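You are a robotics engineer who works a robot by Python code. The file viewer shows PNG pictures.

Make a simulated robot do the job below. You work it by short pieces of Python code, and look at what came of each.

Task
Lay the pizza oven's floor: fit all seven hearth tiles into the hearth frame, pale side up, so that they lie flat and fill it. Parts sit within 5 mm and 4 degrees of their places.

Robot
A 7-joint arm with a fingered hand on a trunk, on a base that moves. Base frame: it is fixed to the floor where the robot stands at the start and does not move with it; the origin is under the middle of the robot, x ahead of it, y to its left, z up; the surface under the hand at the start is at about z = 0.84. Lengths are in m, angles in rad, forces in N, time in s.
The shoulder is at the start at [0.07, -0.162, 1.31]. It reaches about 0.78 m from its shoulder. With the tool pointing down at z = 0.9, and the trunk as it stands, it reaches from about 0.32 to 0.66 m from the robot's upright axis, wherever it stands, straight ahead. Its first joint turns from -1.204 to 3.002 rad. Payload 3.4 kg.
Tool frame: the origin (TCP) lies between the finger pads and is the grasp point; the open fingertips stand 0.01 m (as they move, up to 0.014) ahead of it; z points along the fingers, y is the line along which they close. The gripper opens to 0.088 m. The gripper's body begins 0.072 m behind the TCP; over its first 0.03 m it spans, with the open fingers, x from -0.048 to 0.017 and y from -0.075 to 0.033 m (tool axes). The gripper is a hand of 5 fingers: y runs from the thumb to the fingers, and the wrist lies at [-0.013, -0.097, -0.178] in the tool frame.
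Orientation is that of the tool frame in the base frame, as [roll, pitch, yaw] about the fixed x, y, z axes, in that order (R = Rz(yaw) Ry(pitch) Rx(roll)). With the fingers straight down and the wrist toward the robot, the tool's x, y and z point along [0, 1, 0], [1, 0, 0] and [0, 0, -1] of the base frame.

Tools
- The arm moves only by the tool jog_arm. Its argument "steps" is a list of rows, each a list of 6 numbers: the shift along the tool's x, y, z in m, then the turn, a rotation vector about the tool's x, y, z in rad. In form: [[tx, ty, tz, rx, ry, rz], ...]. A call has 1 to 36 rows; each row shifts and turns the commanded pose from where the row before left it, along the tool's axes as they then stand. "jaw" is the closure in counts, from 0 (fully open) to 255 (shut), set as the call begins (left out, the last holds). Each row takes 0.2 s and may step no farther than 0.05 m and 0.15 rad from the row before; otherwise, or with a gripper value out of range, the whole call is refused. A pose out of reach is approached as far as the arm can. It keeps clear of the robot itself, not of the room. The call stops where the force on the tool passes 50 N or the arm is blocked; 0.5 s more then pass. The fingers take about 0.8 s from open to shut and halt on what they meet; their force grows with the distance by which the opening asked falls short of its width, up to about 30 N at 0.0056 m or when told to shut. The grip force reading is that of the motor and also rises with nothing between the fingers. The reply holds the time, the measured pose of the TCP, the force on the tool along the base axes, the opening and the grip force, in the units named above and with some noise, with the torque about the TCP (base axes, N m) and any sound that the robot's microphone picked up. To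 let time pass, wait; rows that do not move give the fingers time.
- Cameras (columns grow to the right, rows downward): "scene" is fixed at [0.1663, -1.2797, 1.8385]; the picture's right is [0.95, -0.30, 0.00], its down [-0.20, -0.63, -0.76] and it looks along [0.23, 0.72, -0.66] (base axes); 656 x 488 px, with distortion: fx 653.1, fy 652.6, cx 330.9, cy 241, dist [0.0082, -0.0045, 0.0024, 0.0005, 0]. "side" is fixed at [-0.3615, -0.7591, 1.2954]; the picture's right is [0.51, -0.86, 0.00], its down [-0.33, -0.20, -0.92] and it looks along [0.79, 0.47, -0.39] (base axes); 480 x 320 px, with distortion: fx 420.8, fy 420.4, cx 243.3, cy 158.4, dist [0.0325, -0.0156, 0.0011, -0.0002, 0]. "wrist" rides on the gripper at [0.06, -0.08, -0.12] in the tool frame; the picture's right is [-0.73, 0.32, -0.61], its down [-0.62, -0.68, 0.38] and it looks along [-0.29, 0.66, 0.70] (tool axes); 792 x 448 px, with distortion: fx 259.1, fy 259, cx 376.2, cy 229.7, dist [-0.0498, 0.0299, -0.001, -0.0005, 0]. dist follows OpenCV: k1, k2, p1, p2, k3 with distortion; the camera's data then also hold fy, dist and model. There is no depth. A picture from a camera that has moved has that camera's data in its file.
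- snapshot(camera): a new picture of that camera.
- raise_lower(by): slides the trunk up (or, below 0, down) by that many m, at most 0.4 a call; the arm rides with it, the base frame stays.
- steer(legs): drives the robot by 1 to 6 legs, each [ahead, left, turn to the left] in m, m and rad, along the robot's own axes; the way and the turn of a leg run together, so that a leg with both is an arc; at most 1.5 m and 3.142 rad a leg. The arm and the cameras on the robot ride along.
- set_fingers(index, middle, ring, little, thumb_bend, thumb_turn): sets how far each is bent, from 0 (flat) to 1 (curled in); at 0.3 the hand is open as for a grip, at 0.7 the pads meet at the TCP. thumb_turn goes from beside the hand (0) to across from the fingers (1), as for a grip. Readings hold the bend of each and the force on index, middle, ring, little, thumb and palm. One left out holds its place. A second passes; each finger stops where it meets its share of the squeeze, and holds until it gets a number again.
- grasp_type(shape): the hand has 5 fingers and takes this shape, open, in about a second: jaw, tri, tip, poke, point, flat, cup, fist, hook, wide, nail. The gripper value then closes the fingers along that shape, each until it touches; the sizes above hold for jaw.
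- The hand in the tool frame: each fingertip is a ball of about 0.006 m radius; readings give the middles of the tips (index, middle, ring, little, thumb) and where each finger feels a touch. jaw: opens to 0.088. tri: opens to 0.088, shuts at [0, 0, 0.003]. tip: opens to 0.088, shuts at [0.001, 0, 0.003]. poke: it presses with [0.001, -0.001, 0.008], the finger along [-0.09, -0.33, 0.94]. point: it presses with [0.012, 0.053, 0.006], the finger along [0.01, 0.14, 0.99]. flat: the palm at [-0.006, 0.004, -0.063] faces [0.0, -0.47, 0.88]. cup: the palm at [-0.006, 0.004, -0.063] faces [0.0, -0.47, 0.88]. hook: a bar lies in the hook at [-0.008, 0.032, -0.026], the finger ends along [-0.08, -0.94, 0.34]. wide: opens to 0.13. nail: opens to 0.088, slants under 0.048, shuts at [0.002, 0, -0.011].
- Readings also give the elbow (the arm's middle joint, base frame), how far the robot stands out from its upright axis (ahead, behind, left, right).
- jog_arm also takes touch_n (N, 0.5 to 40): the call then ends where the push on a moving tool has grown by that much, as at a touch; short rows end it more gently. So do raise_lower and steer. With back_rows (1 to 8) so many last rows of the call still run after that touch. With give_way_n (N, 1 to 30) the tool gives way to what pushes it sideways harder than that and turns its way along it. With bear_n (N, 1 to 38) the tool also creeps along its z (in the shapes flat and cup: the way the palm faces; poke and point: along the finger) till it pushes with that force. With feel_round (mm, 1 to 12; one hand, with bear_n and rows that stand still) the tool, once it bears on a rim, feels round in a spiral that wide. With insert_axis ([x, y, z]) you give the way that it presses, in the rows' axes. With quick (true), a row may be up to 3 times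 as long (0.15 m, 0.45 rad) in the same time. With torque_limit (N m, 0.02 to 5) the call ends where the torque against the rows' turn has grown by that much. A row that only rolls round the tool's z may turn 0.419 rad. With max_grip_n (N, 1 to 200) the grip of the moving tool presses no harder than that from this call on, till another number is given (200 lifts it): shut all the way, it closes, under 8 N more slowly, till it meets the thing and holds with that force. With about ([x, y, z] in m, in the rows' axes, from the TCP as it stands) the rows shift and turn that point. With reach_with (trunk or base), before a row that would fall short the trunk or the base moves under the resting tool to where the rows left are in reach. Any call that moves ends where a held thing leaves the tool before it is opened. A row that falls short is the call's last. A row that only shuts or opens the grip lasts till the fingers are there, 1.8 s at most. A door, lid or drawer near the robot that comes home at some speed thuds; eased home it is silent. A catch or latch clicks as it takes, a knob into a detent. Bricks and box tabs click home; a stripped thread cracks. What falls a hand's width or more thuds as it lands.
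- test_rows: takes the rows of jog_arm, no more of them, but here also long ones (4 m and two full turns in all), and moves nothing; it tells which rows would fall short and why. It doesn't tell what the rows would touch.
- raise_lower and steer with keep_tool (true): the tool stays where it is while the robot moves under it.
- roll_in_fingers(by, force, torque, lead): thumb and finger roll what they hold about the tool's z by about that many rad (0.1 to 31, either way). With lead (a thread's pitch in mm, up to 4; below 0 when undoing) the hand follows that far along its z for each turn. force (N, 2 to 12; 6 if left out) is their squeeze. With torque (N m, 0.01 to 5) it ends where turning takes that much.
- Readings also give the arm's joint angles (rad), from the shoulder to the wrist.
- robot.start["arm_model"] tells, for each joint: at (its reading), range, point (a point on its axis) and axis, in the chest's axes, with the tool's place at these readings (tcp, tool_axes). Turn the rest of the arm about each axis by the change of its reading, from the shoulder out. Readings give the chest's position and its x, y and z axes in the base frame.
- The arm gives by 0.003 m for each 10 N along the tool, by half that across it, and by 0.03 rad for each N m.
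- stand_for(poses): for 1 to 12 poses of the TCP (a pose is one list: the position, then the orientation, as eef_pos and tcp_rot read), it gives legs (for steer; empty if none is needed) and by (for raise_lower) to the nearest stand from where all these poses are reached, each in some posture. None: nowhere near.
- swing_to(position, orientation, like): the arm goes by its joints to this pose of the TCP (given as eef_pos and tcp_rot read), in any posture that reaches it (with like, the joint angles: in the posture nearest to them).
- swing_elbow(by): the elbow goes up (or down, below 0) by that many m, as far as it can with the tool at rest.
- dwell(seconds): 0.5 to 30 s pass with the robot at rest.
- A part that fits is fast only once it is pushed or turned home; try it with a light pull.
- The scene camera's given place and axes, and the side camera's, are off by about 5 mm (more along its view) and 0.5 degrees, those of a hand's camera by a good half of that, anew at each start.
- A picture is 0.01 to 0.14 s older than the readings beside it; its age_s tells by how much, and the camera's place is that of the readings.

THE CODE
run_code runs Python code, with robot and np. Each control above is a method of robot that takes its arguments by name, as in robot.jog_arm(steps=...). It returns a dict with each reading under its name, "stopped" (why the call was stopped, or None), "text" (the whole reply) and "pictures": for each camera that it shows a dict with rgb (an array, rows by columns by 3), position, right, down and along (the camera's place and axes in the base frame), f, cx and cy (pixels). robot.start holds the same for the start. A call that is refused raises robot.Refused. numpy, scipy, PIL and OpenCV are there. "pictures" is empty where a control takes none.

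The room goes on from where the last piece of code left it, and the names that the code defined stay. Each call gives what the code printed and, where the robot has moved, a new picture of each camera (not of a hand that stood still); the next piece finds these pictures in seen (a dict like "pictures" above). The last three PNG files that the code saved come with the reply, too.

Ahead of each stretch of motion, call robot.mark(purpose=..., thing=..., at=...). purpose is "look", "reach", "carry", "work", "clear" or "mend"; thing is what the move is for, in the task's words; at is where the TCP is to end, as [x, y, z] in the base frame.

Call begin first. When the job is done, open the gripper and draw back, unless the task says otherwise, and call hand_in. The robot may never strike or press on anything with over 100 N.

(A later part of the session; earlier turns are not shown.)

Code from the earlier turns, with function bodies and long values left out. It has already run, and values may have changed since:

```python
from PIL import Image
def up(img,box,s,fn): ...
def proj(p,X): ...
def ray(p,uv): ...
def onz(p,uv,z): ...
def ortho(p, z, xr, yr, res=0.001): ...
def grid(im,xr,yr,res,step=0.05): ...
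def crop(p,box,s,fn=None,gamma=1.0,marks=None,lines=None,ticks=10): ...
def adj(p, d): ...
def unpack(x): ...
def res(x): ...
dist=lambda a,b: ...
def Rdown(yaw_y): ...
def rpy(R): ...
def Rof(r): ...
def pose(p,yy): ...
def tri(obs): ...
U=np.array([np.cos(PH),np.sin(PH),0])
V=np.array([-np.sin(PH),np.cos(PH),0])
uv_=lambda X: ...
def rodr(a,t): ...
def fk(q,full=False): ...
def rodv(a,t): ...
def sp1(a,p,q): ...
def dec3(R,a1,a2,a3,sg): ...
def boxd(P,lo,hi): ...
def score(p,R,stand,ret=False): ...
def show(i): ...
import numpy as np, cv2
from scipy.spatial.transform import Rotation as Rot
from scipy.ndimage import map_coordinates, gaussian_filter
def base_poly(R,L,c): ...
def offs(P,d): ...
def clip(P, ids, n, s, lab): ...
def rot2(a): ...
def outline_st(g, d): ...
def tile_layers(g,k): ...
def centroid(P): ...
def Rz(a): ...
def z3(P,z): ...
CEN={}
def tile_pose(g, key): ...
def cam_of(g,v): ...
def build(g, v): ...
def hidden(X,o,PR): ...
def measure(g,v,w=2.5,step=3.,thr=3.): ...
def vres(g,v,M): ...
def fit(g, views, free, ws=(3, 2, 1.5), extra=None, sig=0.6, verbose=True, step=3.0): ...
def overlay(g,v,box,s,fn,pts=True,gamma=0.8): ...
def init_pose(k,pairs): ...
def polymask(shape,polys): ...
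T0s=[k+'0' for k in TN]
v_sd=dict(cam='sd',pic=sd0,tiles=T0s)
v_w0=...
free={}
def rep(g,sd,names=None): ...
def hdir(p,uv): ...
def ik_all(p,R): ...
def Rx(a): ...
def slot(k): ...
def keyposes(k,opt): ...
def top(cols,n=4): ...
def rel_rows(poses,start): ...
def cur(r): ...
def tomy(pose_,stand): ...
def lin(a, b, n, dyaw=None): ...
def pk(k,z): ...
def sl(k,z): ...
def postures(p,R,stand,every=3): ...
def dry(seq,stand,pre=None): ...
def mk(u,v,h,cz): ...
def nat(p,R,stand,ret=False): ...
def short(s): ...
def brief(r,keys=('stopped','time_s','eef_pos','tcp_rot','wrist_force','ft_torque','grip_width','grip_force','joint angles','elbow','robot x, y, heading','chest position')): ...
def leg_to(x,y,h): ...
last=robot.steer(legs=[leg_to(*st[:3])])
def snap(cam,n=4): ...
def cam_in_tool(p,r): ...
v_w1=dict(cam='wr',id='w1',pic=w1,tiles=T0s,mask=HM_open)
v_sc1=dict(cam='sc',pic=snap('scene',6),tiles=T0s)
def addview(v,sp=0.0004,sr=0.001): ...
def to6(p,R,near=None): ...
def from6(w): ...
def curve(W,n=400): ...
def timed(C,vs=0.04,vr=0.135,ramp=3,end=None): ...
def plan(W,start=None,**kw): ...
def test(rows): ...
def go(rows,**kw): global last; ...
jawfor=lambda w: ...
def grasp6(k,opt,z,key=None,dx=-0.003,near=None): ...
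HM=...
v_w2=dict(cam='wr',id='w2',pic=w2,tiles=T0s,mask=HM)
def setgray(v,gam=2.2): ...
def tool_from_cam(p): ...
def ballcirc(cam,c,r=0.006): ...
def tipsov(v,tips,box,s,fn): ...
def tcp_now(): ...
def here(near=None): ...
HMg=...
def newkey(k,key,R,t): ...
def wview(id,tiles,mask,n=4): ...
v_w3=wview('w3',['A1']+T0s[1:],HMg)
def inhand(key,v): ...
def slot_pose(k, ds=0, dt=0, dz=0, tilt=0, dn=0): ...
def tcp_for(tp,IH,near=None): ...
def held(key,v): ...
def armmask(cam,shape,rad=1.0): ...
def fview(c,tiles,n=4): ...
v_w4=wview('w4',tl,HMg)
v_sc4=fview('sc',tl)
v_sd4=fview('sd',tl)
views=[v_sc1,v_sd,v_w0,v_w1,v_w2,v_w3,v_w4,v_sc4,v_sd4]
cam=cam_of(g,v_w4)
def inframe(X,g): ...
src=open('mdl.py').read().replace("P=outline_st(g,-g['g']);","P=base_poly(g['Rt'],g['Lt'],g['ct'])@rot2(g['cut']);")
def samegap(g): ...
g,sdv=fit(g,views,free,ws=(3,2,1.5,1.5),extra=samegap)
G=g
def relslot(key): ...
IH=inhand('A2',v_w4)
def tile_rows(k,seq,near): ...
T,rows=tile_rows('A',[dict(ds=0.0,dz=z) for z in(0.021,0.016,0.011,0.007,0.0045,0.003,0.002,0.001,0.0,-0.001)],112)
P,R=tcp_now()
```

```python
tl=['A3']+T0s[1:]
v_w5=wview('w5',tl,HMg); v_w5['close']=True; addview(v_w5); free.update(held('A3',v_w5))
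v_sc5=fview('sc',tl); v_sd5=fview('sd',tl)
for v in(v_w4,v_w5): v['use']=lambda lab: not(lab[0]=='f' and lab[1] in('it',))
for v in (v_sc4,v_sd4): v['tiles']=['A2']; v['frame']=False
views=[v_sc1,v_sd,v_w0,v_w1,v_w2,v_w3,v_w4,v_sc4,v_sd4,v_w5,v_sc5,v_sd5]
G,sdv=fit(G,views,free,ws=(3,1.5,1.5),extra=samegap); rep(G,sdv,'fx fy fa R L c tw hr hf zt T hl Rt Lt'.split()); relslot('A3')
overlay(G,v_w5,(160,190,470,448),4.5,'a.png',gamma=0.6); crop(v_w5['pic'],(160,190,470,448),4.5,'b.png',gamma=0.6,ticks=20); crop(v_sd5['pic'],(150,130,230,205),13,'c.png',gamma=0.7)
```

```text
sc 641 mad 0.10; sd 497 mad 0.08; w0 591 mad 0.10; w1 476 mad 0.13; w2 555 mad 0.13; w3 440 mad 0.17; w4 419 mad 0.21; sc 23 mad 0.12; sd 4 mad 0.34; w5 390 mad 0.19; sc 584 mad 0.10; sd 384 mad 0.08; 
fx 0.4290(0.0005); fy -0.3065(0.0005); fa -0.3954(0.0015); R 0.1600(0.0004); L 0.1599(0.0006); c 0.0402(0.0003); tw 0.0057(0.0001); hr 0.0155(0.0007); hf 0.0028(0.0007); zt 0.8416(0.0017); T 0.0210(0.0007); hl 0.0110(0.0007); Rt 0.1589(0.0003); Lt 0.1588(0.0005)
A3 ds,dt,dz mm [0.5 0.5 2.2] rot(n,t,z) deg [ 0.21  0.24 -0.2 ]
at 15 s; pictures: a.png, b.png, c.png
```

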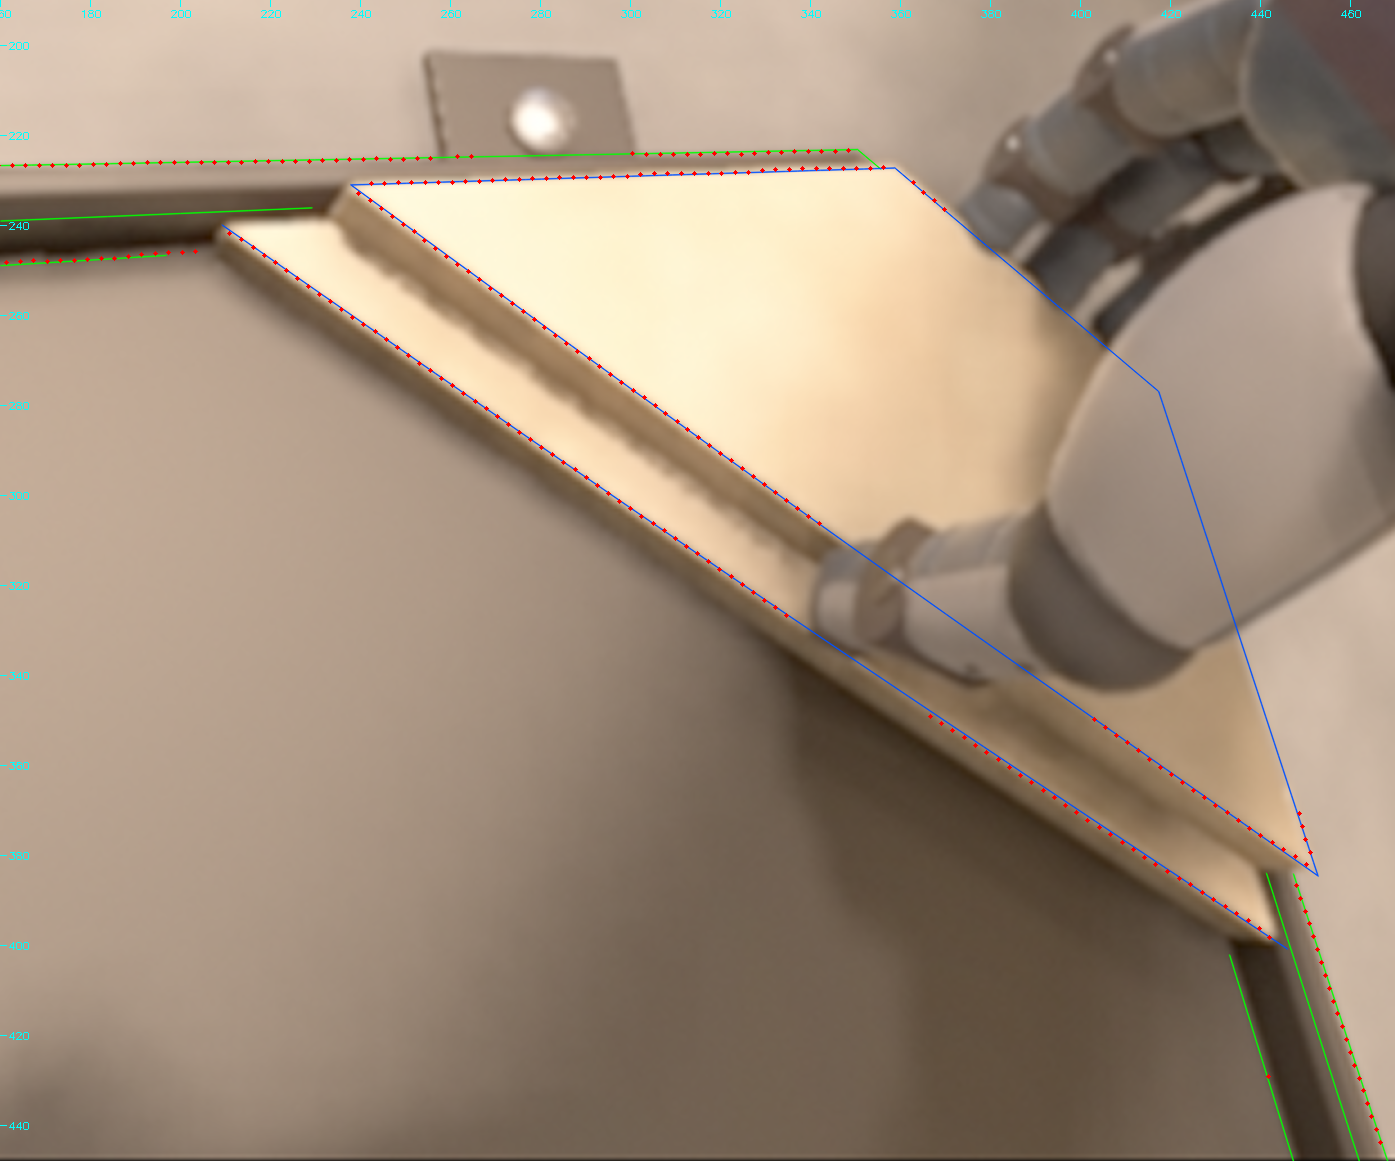

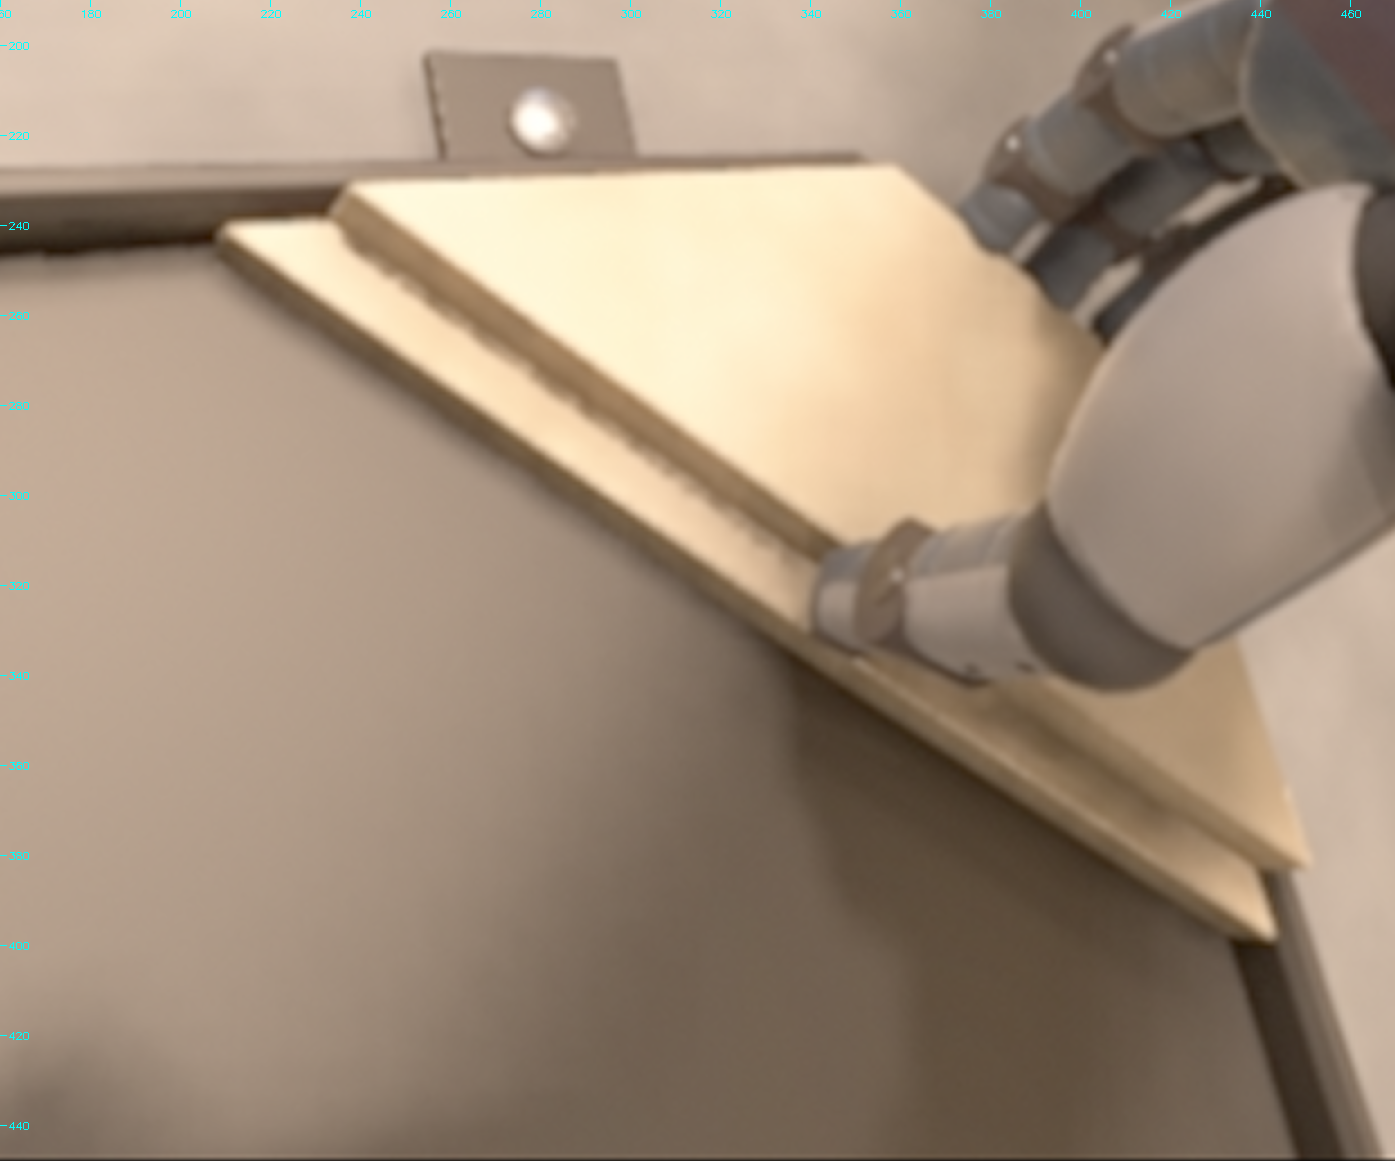

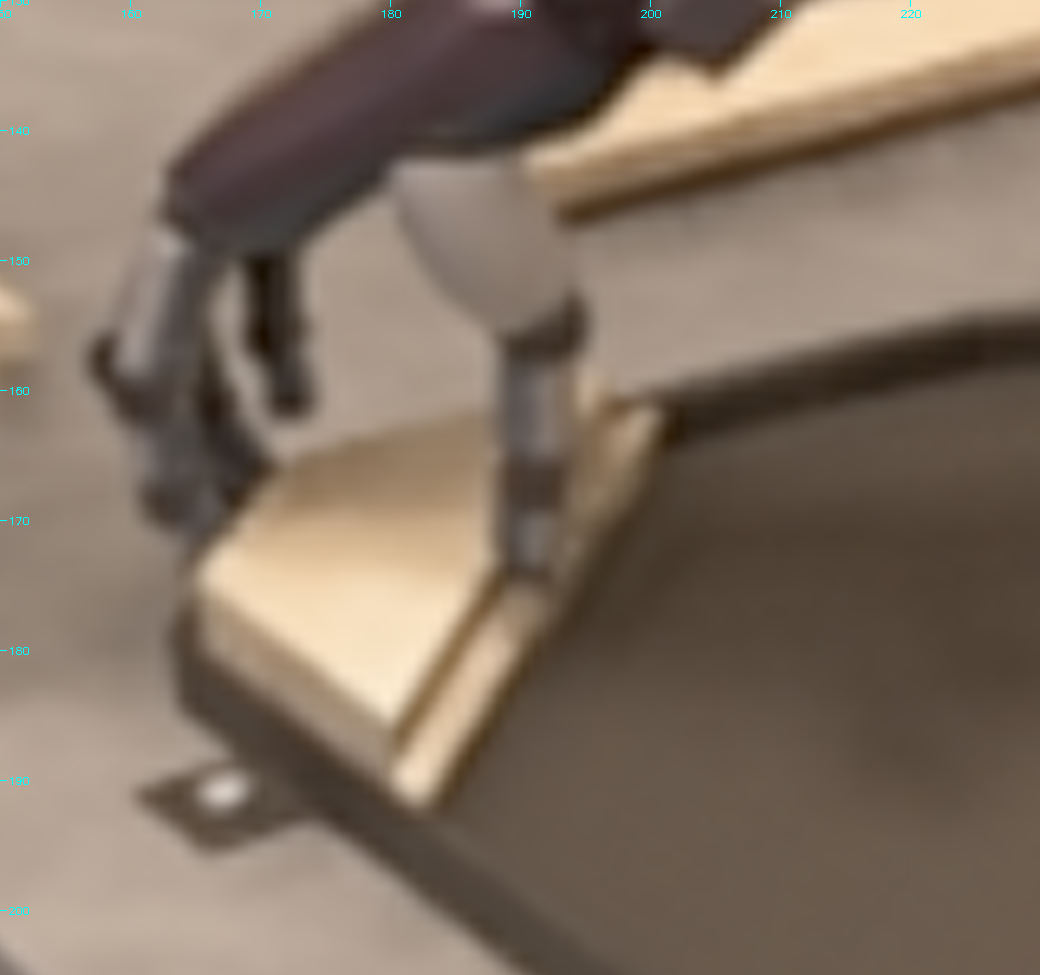

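```python
IH=inhand('A3',v_w5); w_before=here()
go([[0,0.0008,0,0,0,0]]*6,touch_n=4); print(here(),here()-w_before,last['finger forces'],last['touch'])
tl=['A4']+T0s[1:]
v_w6=wview('w6',tl,HMg); v_w6['close']=True; v_w6['use']=v_w5['use']; fr=held('A4',v_w6)
for i in range(6): fr['w6_%d'%i]=(0,0.0004 if i<3 else 0.001)
v_sc6=fview('sc',['A4']); v_sd6=fview('sd',['A4'])
G,s_=fit(G,[v_w6,v_sc6,v_sd6],fr,ws=(3,1.5,1.5)); relslot('A4'); print(IH[1],inhand('A4',v_w6)[1])
crop(v_w6['pic'],(160,190,470,448),4.5,'b.png',gamma=0.6,ticks=20)
```

```text
stopped stopped in row 4: the force on the tool changed by as much as was asked; the commanded pose now lies on the row's line, as far along as the tool got | time_s 15.9 | eef_pos [0.3608, -0.1468, 0.8665] | tcp_rot [3.136, 0.002, -2.739] | wrist_force [-0.3, -0.4, -2.3] | ft_torque [0.07, 0.04, 0.0] | grip_width 0.0355 | grip_force 29.9 | joint angles [1.225, 1.77, -2.559, 1.944, 2.576, -0.421, -2.506] | elbow [0.3704, -0.2988, 1.2952] | robot x, y, heading [0.1137, 0.0965, 0.522] | chest position [0.1198, 0.0922, 1.3017]
[  0.36025023  -0.14672554   0.86747395 113.10233666  -0.18712553  -0.10679033] [-0.0004431   0.00172656 -0.00008694  0.06889651  0.01483934 -0.03225346] [16.2, 10.3, 3.7, 0.1, 29.9, 0.0] [[0.0064, 0.0243, 0.0035], [-0.0081, 0.0239, 0.004], [-0.0236, 0.0243, 0.0001], None, [0.0003, -0.0263, 0.0034]]
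w6 410 mad 0.19; sc 138 mad 0.07; sd 89 mad 0.07; 
A4 ds,dt,dz mm [-0.6  0.4  2. ] rot(n,t,z) deg [ 0.02  0.33 -0.22]
[-0.00328503 -0.00540737  0.02094027] [-0.00287846 -0.00606665  0.02105367]
at 16 s; pictures: scene, wrist, side, b.png
```

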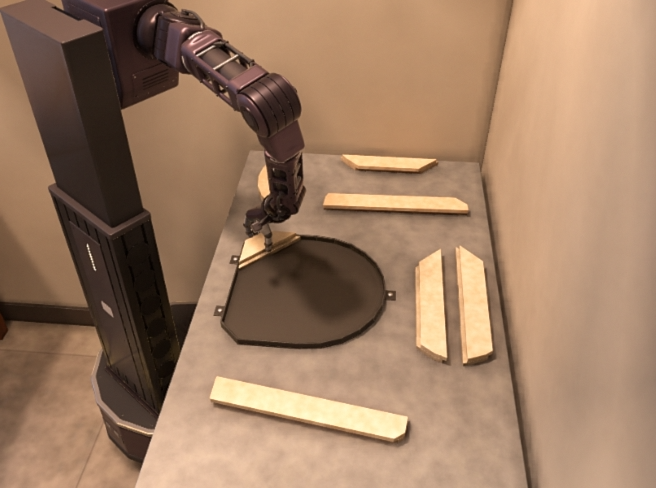

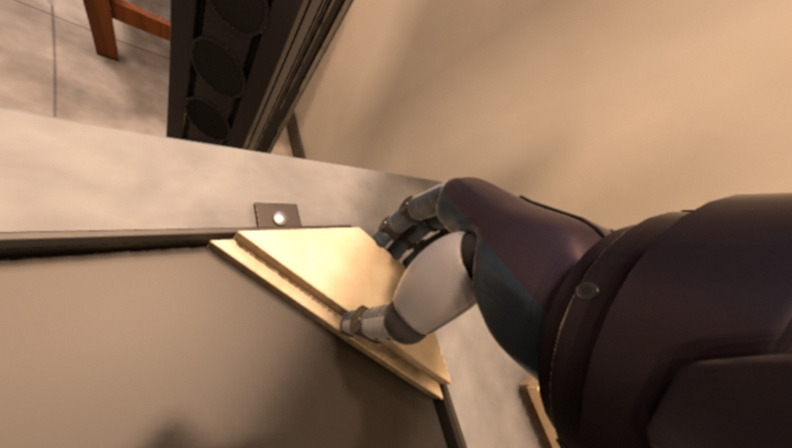

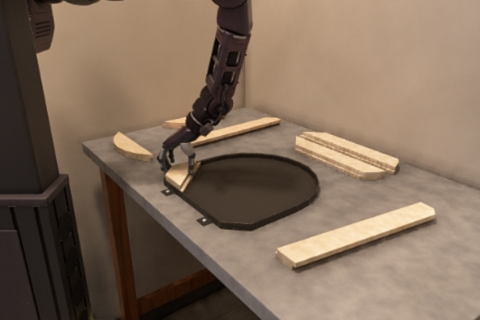

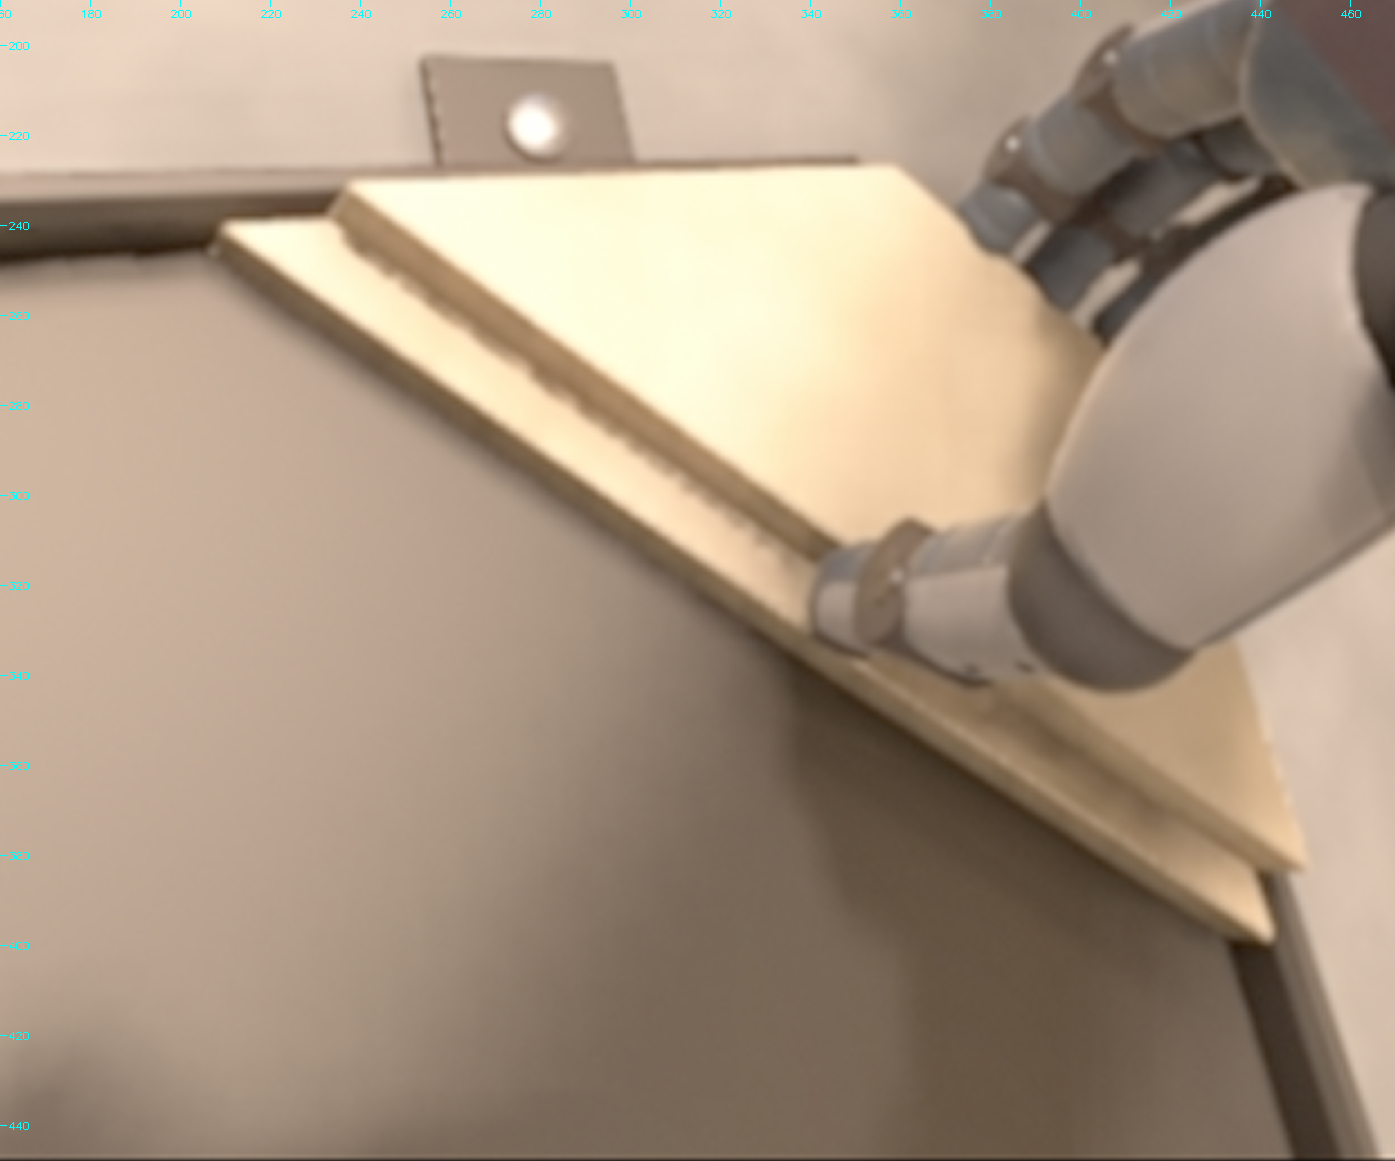

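```python
w=here(); robot.mark(purpose='clear',thing='first hearth tile (small corner piece)',at=[float(w[0]),float(w[1]),float(w[2]+0.03)])
go([[0]*6,[0,0,-0.008,0,0,0],[0,0,-0.02,0,0,0]],jaw=jawfor(0.066)); print(last['text'])
def laid(key):
    k=key[0]; newkey(k,key,*slot_pose(k))
    return {key+'x':(G[key+'x'],.005),key+'y':(G[key+'y'],.005),key+'z':(G[key+'z'],.003),key+'n':(G[key+'n'],.03),key+'rx':(0,.02),key+'ry':(0,.03)}
tl=['A9']+T0s[1:]
v_w7=wview('w7',tl,HM); v_w7['close']=True; v_w7['use']=v_w5['use']; fr=laid('A9')
for i in range(6): fr['w7_%d'%i]=(0,0.0006 if i<3 else 0.001)
v_sc7=fview('sc',['A9']); v_sd7=fview('sd',['A9'])
G,s_=fit(G,[v_w7,v_sc7,v_sd7],fr,ws=(3,1.5,1.5)); relslot('A9')
crop(v_w7['pic'],(160,210,470,448),4.5,'b.png',gamma=0.6,ticks=20); overlay(G,v_w7,(160,210,470,448),4.5,'a.png',gamma=0.6)
```

```text
stopped None | time_s 17.6 | eef_pos [0.3605, -0.1469, 0.8943] | tcp_rot [3.136, 0.002, -2.739] | wrist_force [-0.2, -0.3, 0.2] | ft_torque [0.02, 0.03, -0.03] | grip_width 0.0658 | grip_force 0.1 | joint angles [1.075, 1.862, -2.344, 2.03, 2.424, -0.471, -2.358] | elbow [0.3506, -0.305, 1.3172] | robot x, y, heading [0.1137, 0.0965, 0.522] | chest position [0.1194, 0.0925, 1.3018]
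time_s: 17.6
eef_pos: [0.3605, -0.1469, 0.8943]
tcp_rot: [3.136, 0.002, -2.739]
wrist_force: [-0.2, -0.3, 0.2]
ft_torque: [0.02, 0.03, -0.03]
grip_width: 0.0658
grip_force: 0.1
shape: jaw
bend: [0.4, 0.4, 0.4, 0.4, 0.4, 0.98]
finger forces: [0.0, 0.1, 0.0, 0.0, 0.1, 0.1]
fingertips: [[0.005, 0.0393, 0.003], [-0.0093, 0.0388, 0.0033], [-0.0229, 0.0395, 0.0003], [-0.036, 0.0407, -0.012], [-0.0004, -0.0399, 0.0032]]
joint angles: [1.075, 1.862, -2.344, 2.03, 2.424, -0.471, -2.358]
elbow: [0.3506, -0.305, 1.3172]
joints allow a turn about the tool's z of: [0.524, -2.443]
trunk travel left (down, up): [-0.788, 0.152]
robot x, y, heading: [0.1137, 0.0965, 0.522]
stands out: [0.261, 0.261, 0.261, 0.529]
chest position: [0.1194, 0.0925, 1.3018]
chest axes: [[0.8649, 0.5019, 0.0008], [-0.5019, 0.8649, 0.0023], [0.0005, -0.0024, 1.0]]
w7 440 mad 0.16; sc 148 mad 0.07; sd 93 mad 0.09; 
A9 ds,dt,dz mm [ 0.1 -0.2  1.6] rot(n,t,z) deg [ 0.14 -0.14 -0.66]
at 18 s; pictures: scene, wrist, side, b.png, a.png
```

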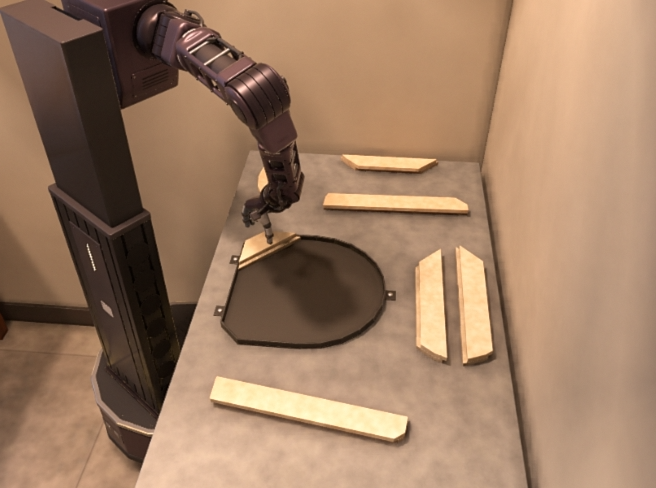

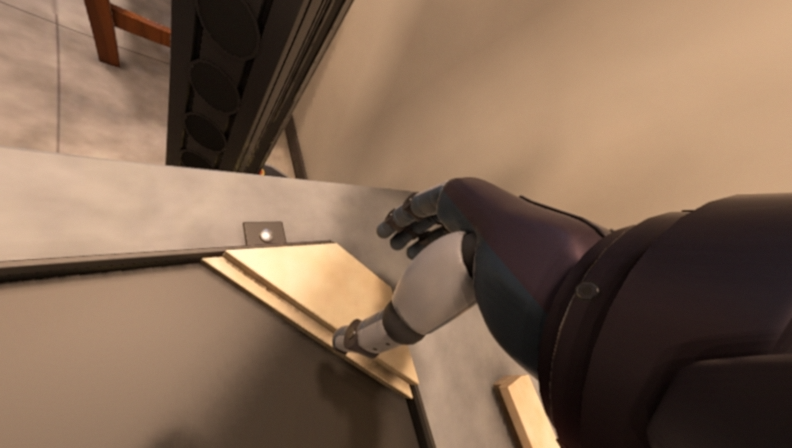

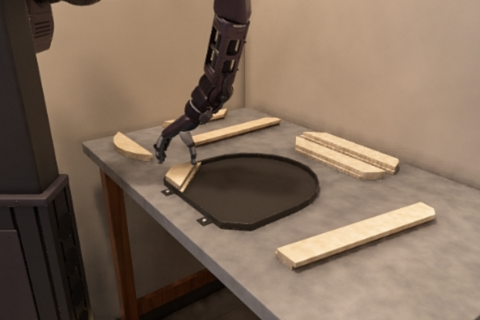

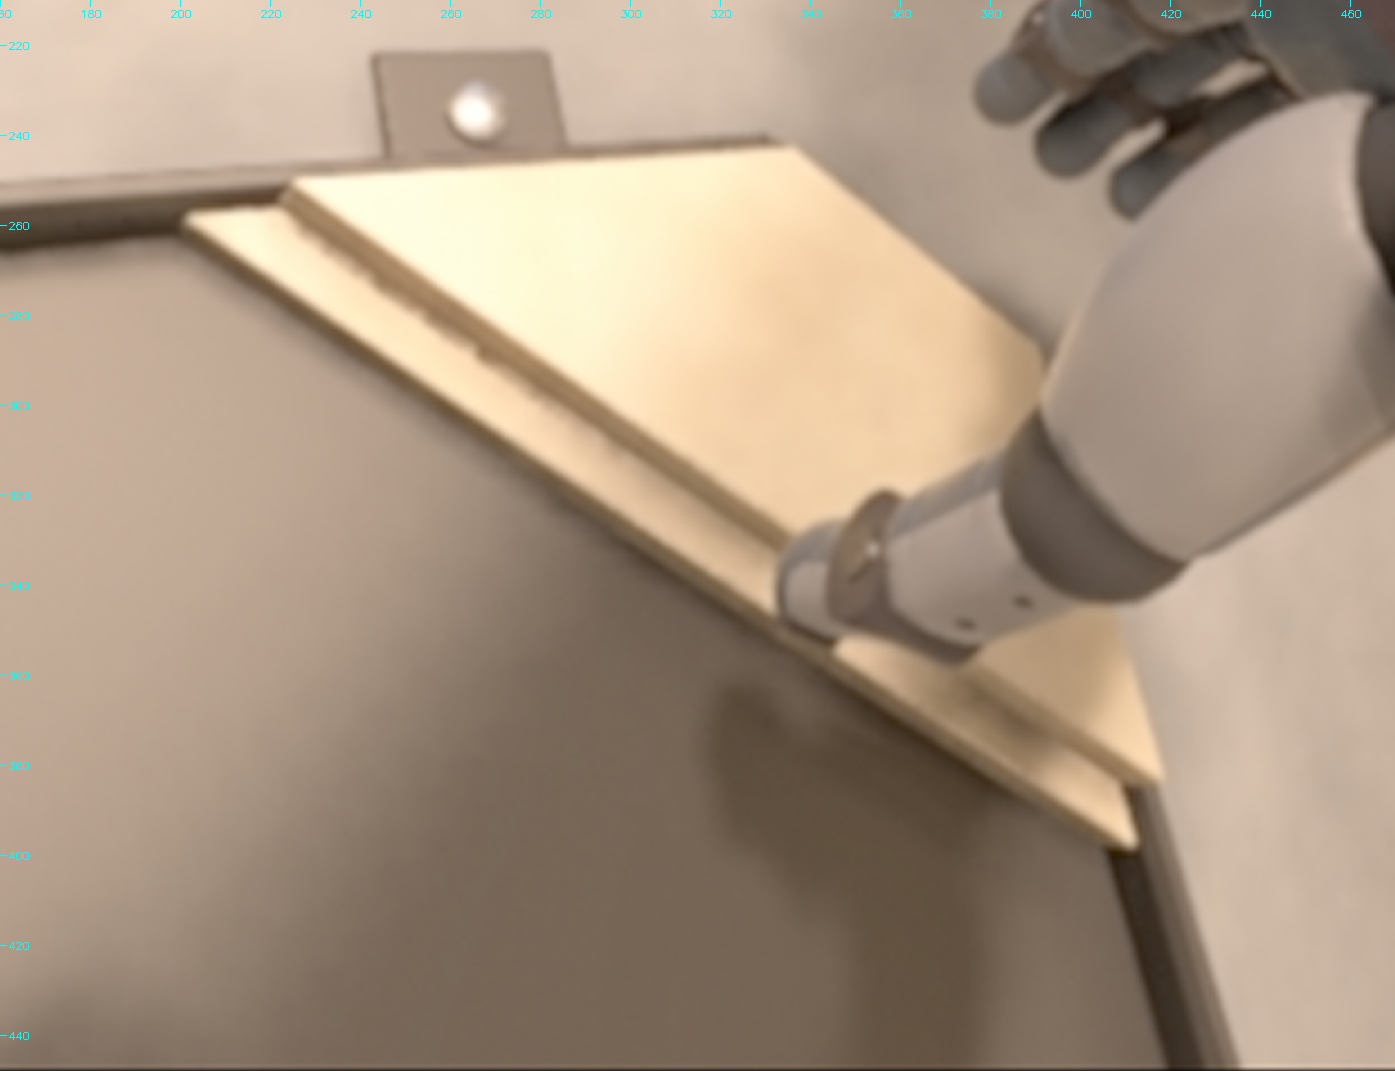

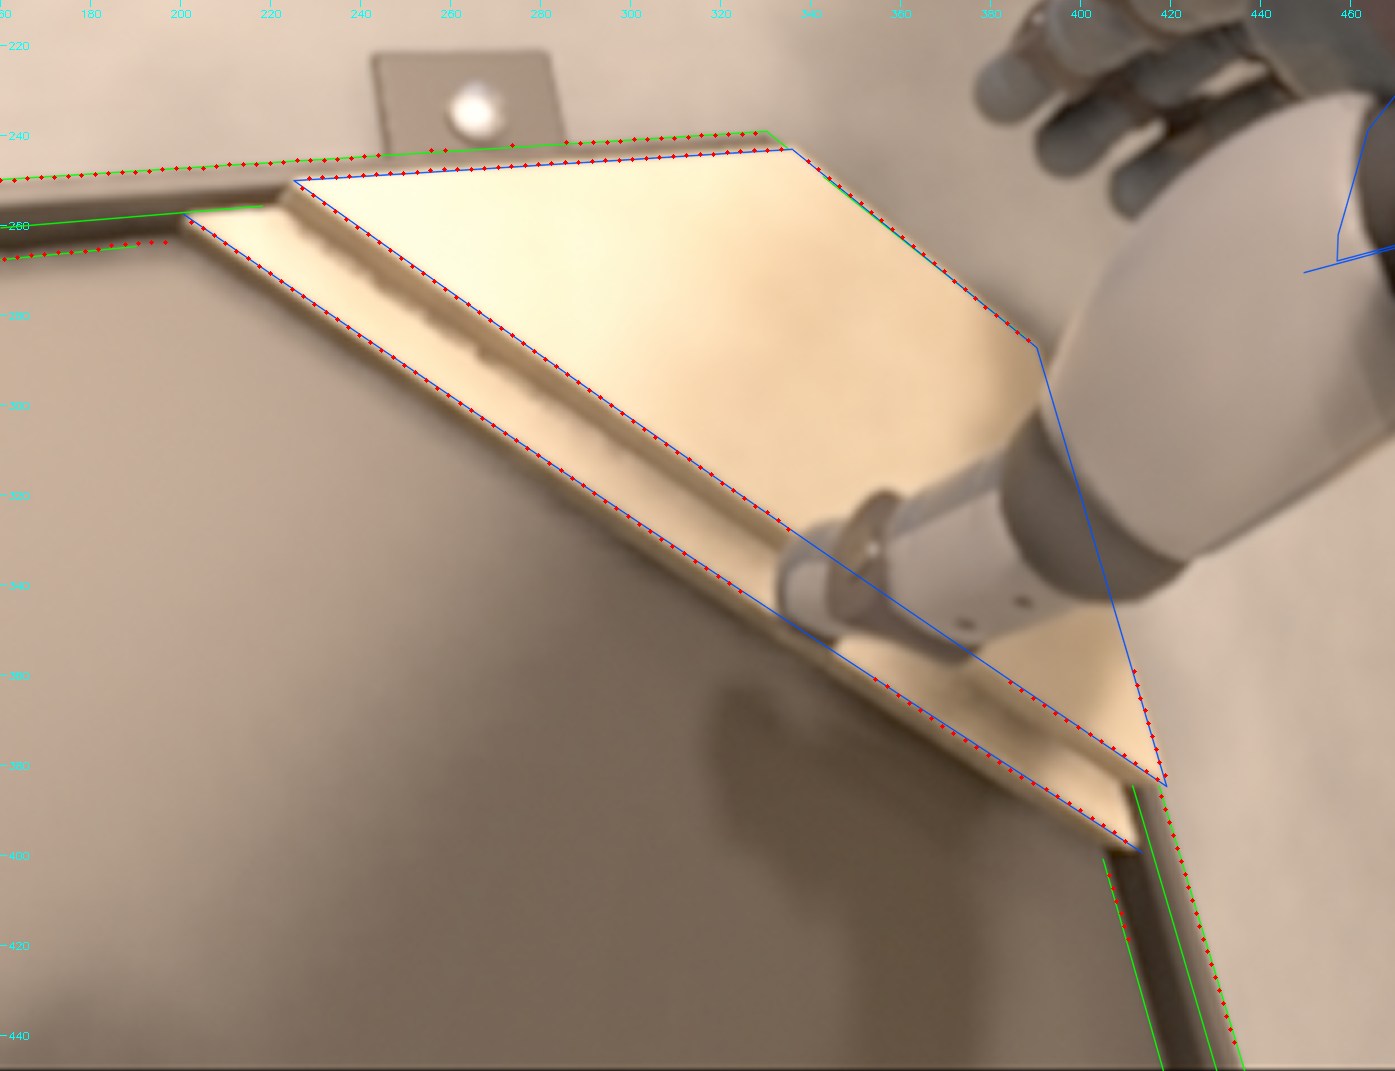

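```python
for n in('A9z','A9rx','A9ry'): G.pop(n,None)
src=open('fit.py').read()
src=src.replace("return R,np.array([g[key+'x'],g[key+'y'],g['zt']+g.get(key+'z',0)])","return R,np.array([g[key+'x'],g[key+'y'],g['zt']+g.get(key+'z',g['hf'] if key[1]=='9' else 0)])")
src=src.replace("a,b,c,d=W(Po,g['hr']),W(Po,0),W(Pi,g['hr']),W(Pi,g['hf'])","a,b,c,d=W(Po,g['hr']),W(Po,0),W(Pi,g['hr']),W(offs(Pi,-g.get('ao',0)),g['hf'])")
open('fit.py','w').write(src); exec(src)
for n in list(free):
    if n[0]=='w' and n[1].isdigit(): free[n]=(0,0.0006 if int(n[-1])<3 else 0.001)
addview(v_w7,0.0006); free.update({'A9x':(G['A9x'],.005),'A9y':(G['A9y'],.005),'A9n':(G['A9n'],.03),'hf':(0.004,0.002)})
G['hf']=0.0044
views=[v_sc1,v_sd,v_w0,v_w1,v_w2,v_w3,v_w4,v_sc4,v_w5,v_sc5,v_sd5,v_w7,v_sc7,v_sd7]
G,sdv=fit(G,views,free,ws=(2,1.5),extra=samegap); rep(G,sdv,'fx fy fa R L c tw hr hf zt T hl Rt Lt lap wr0 wr1 wr2'.split()); relslot('A9')
import matplotlib; matplotlib.use('Agg'); import matplotlib.pyplot as plt
def wallprof(v,i,t0,t1,z):
    cam=cam_of(G,v); Pi=base_poly(G['R'],G['L'],G['c']); A,B=Pi[i],Pi[(i+1)%len(Pi)]; e=(B-A)/np.linalg.norm(B-A); n=np.array([e[1],-e[0]])
    ds=np.arange(-0.012,0.014,0.0001); out=0
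    for t in np.linspace(t0,t1,30):
        X=z3(A+(B-A)*t+ds[:,None]*n,z)@Rz(G['fa']).T+[G['fx'],G['fy'],G['zt']]; uv=proj(cam,X)
        out=out+map_coordinates(v['pic']['f32'].mean(2),[uv[:,1],uv[:,0]],order=3)/30
    oc=inframe(cam['position'],G); return ds*1000,out,np.degrees(np.arctan2((oc[:2]-A)@n,oc[2]-z))
fig,ax=plt.subplots(2,1,figsize=(11,11))
for j,(v,i,t0,t1) in enumerate([(v_w0,14,0.3,0.65),(v_w0,15,0.2,0.8),(v_w0,16,0.1,0.6),(v_w1,12,0.05,0.6),(v_w0,12,0.2,0.8),(v_w4,14,0.4,0.55),(v_w5,14,0.4,0.55),(v_w7,14,0.4,0.55),(v_w7,12,0.25,0.4)]):
    d,pf,an=wallprof(v,i,t0,t1,G['hr']); ax[j//5].plot(d,pf,label='%s wall %d view %.0f'%(v['id'],i,an))
for a in ax: a.legend(); a.grid(); a.set_xticks(range(-12,14))
plt.savefig('a.png')
```

```text
sc 641 mad 0.11; sd 497 mad 0.08; w0 578 mad 0.09; w1 478 mad 0.12; w2 554 mad 0.14; w3 440 mad 0.19; w4 416 mad 0.20; sc 23 mad 0.18; w5 394 mad 0.18; sc 584 mad 0.11; sd 385 mad 0.08; w7 439 mad 0.15; sc 147 mad 0.08; sd 95 mad 0.07; 
fx 0.4290(0.0006); fy -0.3068(0.0005); fa -0.3948(0.0015); R 0.1596(0.0004); L 0.1596(0.0005); c 0.0400(0.0003); tw 0.0058(0.0001); hr 0.0167(0.0004); hf 0.0043(0.0004); zt 0.8409(0.0017); T 0.0217(0.0006); hl 0.0118(0.0006); Rt 0.1590(0.0003); Lt 0.1590(0.0005); lap 0.0074(0.0000); wr0 -0.0019(0.0010); wr1 -0.0008(0.0007); wr2 -0.0057(0.0011)
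A9 ds,dt,dz mm [0.  0.2 0. ] rot(n,t,z) deg [ 0.    0.   -0.66]
Traceback (most recent call last):
  File "code36", line 13, in <module>
    import matplotlib; matplotlib.use('Agg'); import matplotlib.pyplot as plt
    ^^^^^^^^^^^^^^^^^
ModuleNotFoundError: No module named 'matplotlib'
at 18 s; pictures: none, as the robot has not moved
```

```python
def wallprof(v,i,t0,t1,z):
    cam=cam_of(G,v); Pi=base_poly(G['R'],G['L'],G['c']); A,B=Pi[i],Pi[(i+1)%len(Pi)]; e=(B-A)/np.linalg.norm(B-A); n=np.array([e[1],-e[0]])
    ds=np.arange(-0.012,0.014,0.0001); out=0; I=v['pic']['f32'].mean(2)
    X=np.array([z3(A+(B-A)*t+ds[:,None]*n,z)@Rz(G['fa']).T+[G['fx'],G['fy'],G['zt']] for t in np.linspace(t0,t1,30)]); uv=proj(cam,X)
    out=map_coordinates(I,[uv[...,1],uv[...,0]],order=3).mean(0)
    oc=inframe(cam['position'],G); return ds*1000,out,np.degrees(np.arctan2((oc[:2]-A)@n,oc[2]-z))
def plot(curves,fn,H=130):
    im=np.full((H*len(curves),1100,3),255,np.uint8)
    for j,(x,y,lab) in enumerate(curves):
        X=lambda x:(20+(np.asarray(x)-curves[0][0][0])/(curves[0][0][-1]-curves[0][0][0])*1060)
        for t in range(int(np.ceil(x[0])),int(x[-1])+1):
            cv2.line(im,(int(X(t)),j*H),(int(X(t)),j*H+H),(120,120,120) if t==0 else (220,220,220),1); cv2.putText(im,str(t),(int(X(t))+2,j*H+H-3),0,0.35,(0,0,0),1)
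        yy=j*H+H-14-(y-y.min())/(np.ptp(y)+1e-6)*(H-20)
        cv2.polylines(im,[np.c_[X(x),yy].astype(np.int32)],False,(200,0,0),1,cv2.LINE_AA); cv2.putText(im,lab+' %d..%d'%(y.min(),y.max()),(22,j*H+14),0,0.45,(0,0,200),1)
    Image.fromarray(im).save(fn)
cs=[]
for v,i,t0,t1 in [(v_w0,14,0.35,0.65),(v_w0,15,0.2,0.8),(v_w0,16,0.1,0.6),(v_w1,12,0.05,0.6),(v_w0,12,0.2,0.8),(v_w4,14,0.4,0.55),(v_w5,14,0.4,0.55),(v_w7,14,0.4,0.55),(v_w7,12,0.15,0.3)]:
    d,pf,an=wallprof(v,i,t0,t1,G['hr']); cs.append((d,pf,'%s wall %d view %.0f'%(v['id'],i,an)))
plot(cs,'a.png')
```

```text
at 18 s; pictures: a.png
```

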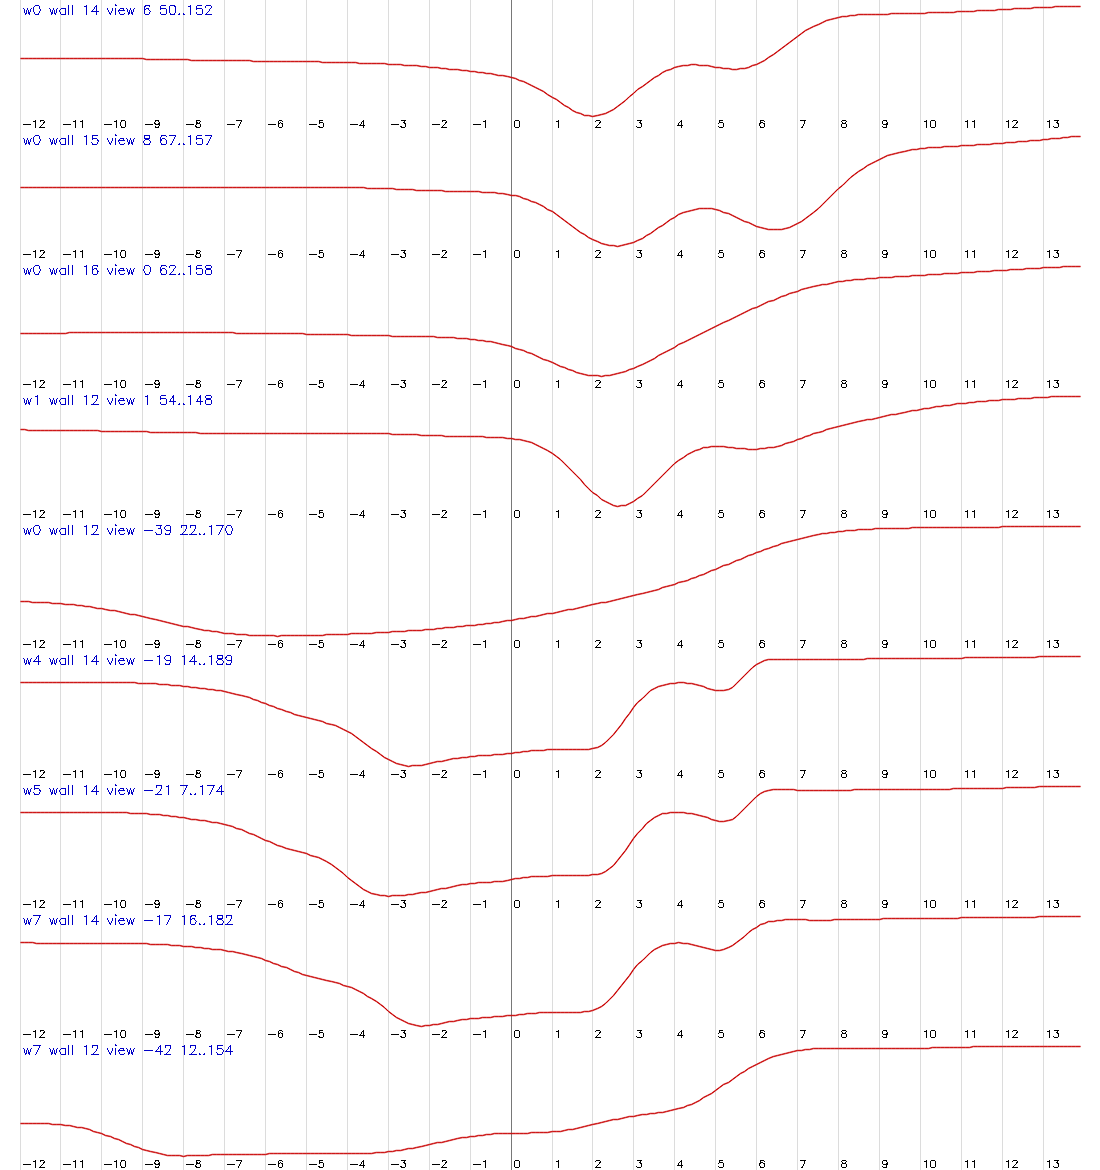

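```python
G.update(R=0.1613,L=0.1613,c=0.041,tw=0.0043,ao=0.0015)
free.update(R=(0.1613,0.0002),ao=(0.0015,0.001),tw=(0.0043,0.0005))
G,sdv=fit(G,views,free,ws=(2,1.5),extra=samegap); rep(G,sdv,'fx fy fa R L c tw ao hr hf zt T hl Rt Lt lap'.split()); relslot('A9')
ZG=G['zt']+G['T']-0.0008; print(ZG)
def nominalIH(k,opt):
    w=grasp6(k,opt,ZG); P,R=from6(w); Rt,tt=tile_pose(G,k+'0'); return R.T@Rt,R.T@(tt-P)
def clearance(T,k,ih,base=None):
    (Pt,_),(Pb,_)=tile_layers(G,k); Vt=np.vstack([z3(Pt-CEN[k],G['T']),z3(Pb-CEN[k],0)]); out=[]
    x,y,h=base or last['robot x, y, heading']
    for w in T:
        P,R=from6(w); X=(Vt@ih[0].T+ih[1])@R.T+P; Xb=(X-[x,y,0])@Rz(h)
        out.append([0.934-(X@U).max(),0.455-(X@V).max(),X[:,2].min(),boxd(Xb,[-0.2,-0.11,0],[-0.05,0.11,1.5]).min()])
    return np.array(out)
def chain(segs):
    ps=[from6(w) for T in segs for w in T]
    idx=np.unique(np.linspace(0,len(ps)-1,min(36,len(ps))).round().astype(int)); ends=np.cumsum([len(T) for T in segs])-1
    idx=np.unique(np.r_[np.linspace(0,len(ps)-1,min(36-len(segs),len(ps))).round().astype(int),ends])
    print('segment ends at rows',[int(np.where(idx==e)[0][0])+1 for e in ends])
    return test(rel_rows([ps[i] for i in idx],tcp_now()))
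w0=here(); gB=grasp6('B',1,ZG); pre=gB+[0,0,0.035,0,0,0]
T1,rows1=plan([w0+[0.03,0.01,0.03,-5,0,0],pre+[-0.06,-0.04,0.035,5,0,0],pre])
ihB=nominalIH('B',1); tg=tcp_for(slot_pose('B',dz=0.018,tilt=9),ihB,-68); print(tg)
T2,_=plan([gB],start=pre)
WB=[gB+[0,0,0.035,0,0,0],gB+[-0.03,-0.05,0.055,-5,0,0],np.r_[0.60,-0.12,0.925,0,4,0],tg+[0.03,0,0.03,8,0,0],tg]
T3,_=plan(WB,start=gB); T4,_=plan([tcp_for(slot_pose('B',dz=0,tilt=9),ihB,-68)],start=tg)
print(chain([T1,T2,T3,T4])); print(np.c_[T3,clearance(T3,'B',ihB)].round(3))
```

```text
sc 641 mad 0.11; sd 497 mad 0.08; w0 578 mad 0.09; w1 478 mad 0.12; w2 554 mad 0.14; w3 440 mad 0.19; w4 401 mad 0.21; sc 23 mad 0.18; w5 371 mad 0.18; sc 584 mad 0.11; sd 384 mad 0.08; w7 439 mad 0.15; sc 147 mad 0.08; sd 94 mad 0.07; 
fx 0.4290(0.0006); fy -0.3068(0.0005); fa -0.3948(0.0015); R 0.1613(0.0002); L 0.1612(0.0005); c 0.0409(0.0003); tw 0.0042(0.0003); ao 0.0016(0.0003); hr 0.0167(0.0005); hf 0.0043(0.0004); zt 0.8410(0.0017); T 0.0216(0.0006); hl 0.0117(0.0006); Rt 0.1590(0.0003); Lt 0.1589(0.0005); lap 0.0074(0.0000)
A9 ds,dt,dz mm [-0.   0.2  0. ] rot(n,t,z) deg [ 0.    0.   -0.66]
0.8618125997435543
[  0.38667036  -0.19841997   0.88884985 -67.64291378   9.          -0.        ]
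segment ends at rows [12, 14, 31, 33]
row 31, 32, 33 (row 31: joint 3, 7 at its end (1 is at the shoulder); short by 0.005 m and 0.017 rad; another posture of the arm reaches the last pose; with reach_with the robot looks for a place from which the rows are in reach)
[[  0.76    0.078   0.873  67.65    0.001   0.      0.124   0.057   0.852   0.557]
 [  0.754   0.069   0.892  66.246   0.039   0.      0.126   0.066   0.872   0.55 ]
 [  0.737   0.044   0.907  61.004   0.267   0.      0.13    0.085   0.886   0.534]
 [  0.716   0.016   0.913  53.301   0.681  -0.      0.138   0.102   0.892   0.518]
 [  0.698  -0.007   0.917  45.599   1.137  -0.      0.148   0.115   0.895   0.502]
 [  0.68   -0.027   0.919  37.899   1.619  -0.      0.161   0.127   0.897   0.489]
 [  0.662  -0.045   0.92   30.201   2.121  -0.      0.177   0.139   0.898   0.477]
 [  0.644  -0.062   0.921  22.503   2.641  -0.      0.196   0.151   0.899   0.467]
 [  0.625  -0.078   0.922  14.806   3.176  -0.      0.218   0.165   0.899   0.457]
 [  0.606  -0.094   0.922   7.111   3.727  -0.      0.244   0.18    0.899   0.447]
 [  0.586  -0.108   0.922  -0.583   4.293  -0.      0.271   0.197   0.899   0.438]
 [  0.566  -0.121   0.922  -8.277   4.874  -0.      0.302   0.216   0.899   0.428]
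 [  0.545  -0.134   0.922 -15.969   5.466  -0.      0.334   0.237   0.898   0.416]
 [  0.523  -0.146   0.921 -23.661   6.063  -0.      0.364   0.26    0.897   0.391]
 [  0.501  -0.158   0.92  -31.353   6.659  -0.      0.363   0.284   0.895   0.366]
 [  0.478  -0.169   0.918 -39.046   7.247  -0.      0.364   0.31    0.893   0.342]
 [  0.455  -0.179   0.915 -46.74    7.817  -0.      0.367   0.338   0.89    0.319]
 [  0.431  -0.188   0.91  -54.436   8.354  -0.      0.372   0.367   0.885   0.296]
 [  0.409  -0.195   0.903 -61.037   8.758  -0.      0.379   0.393   0.878   0.276]
 [  0.395  -0.198   0.895 -65.441   8.958  -0.      0.385   0.407   0.87    0.262]
 [  0.387  -0.198   0.889 -67.643   9.     -0.      0.39    0.414   0.863   0.255]]
at 18 s; pictures: scene, wrist, side
```

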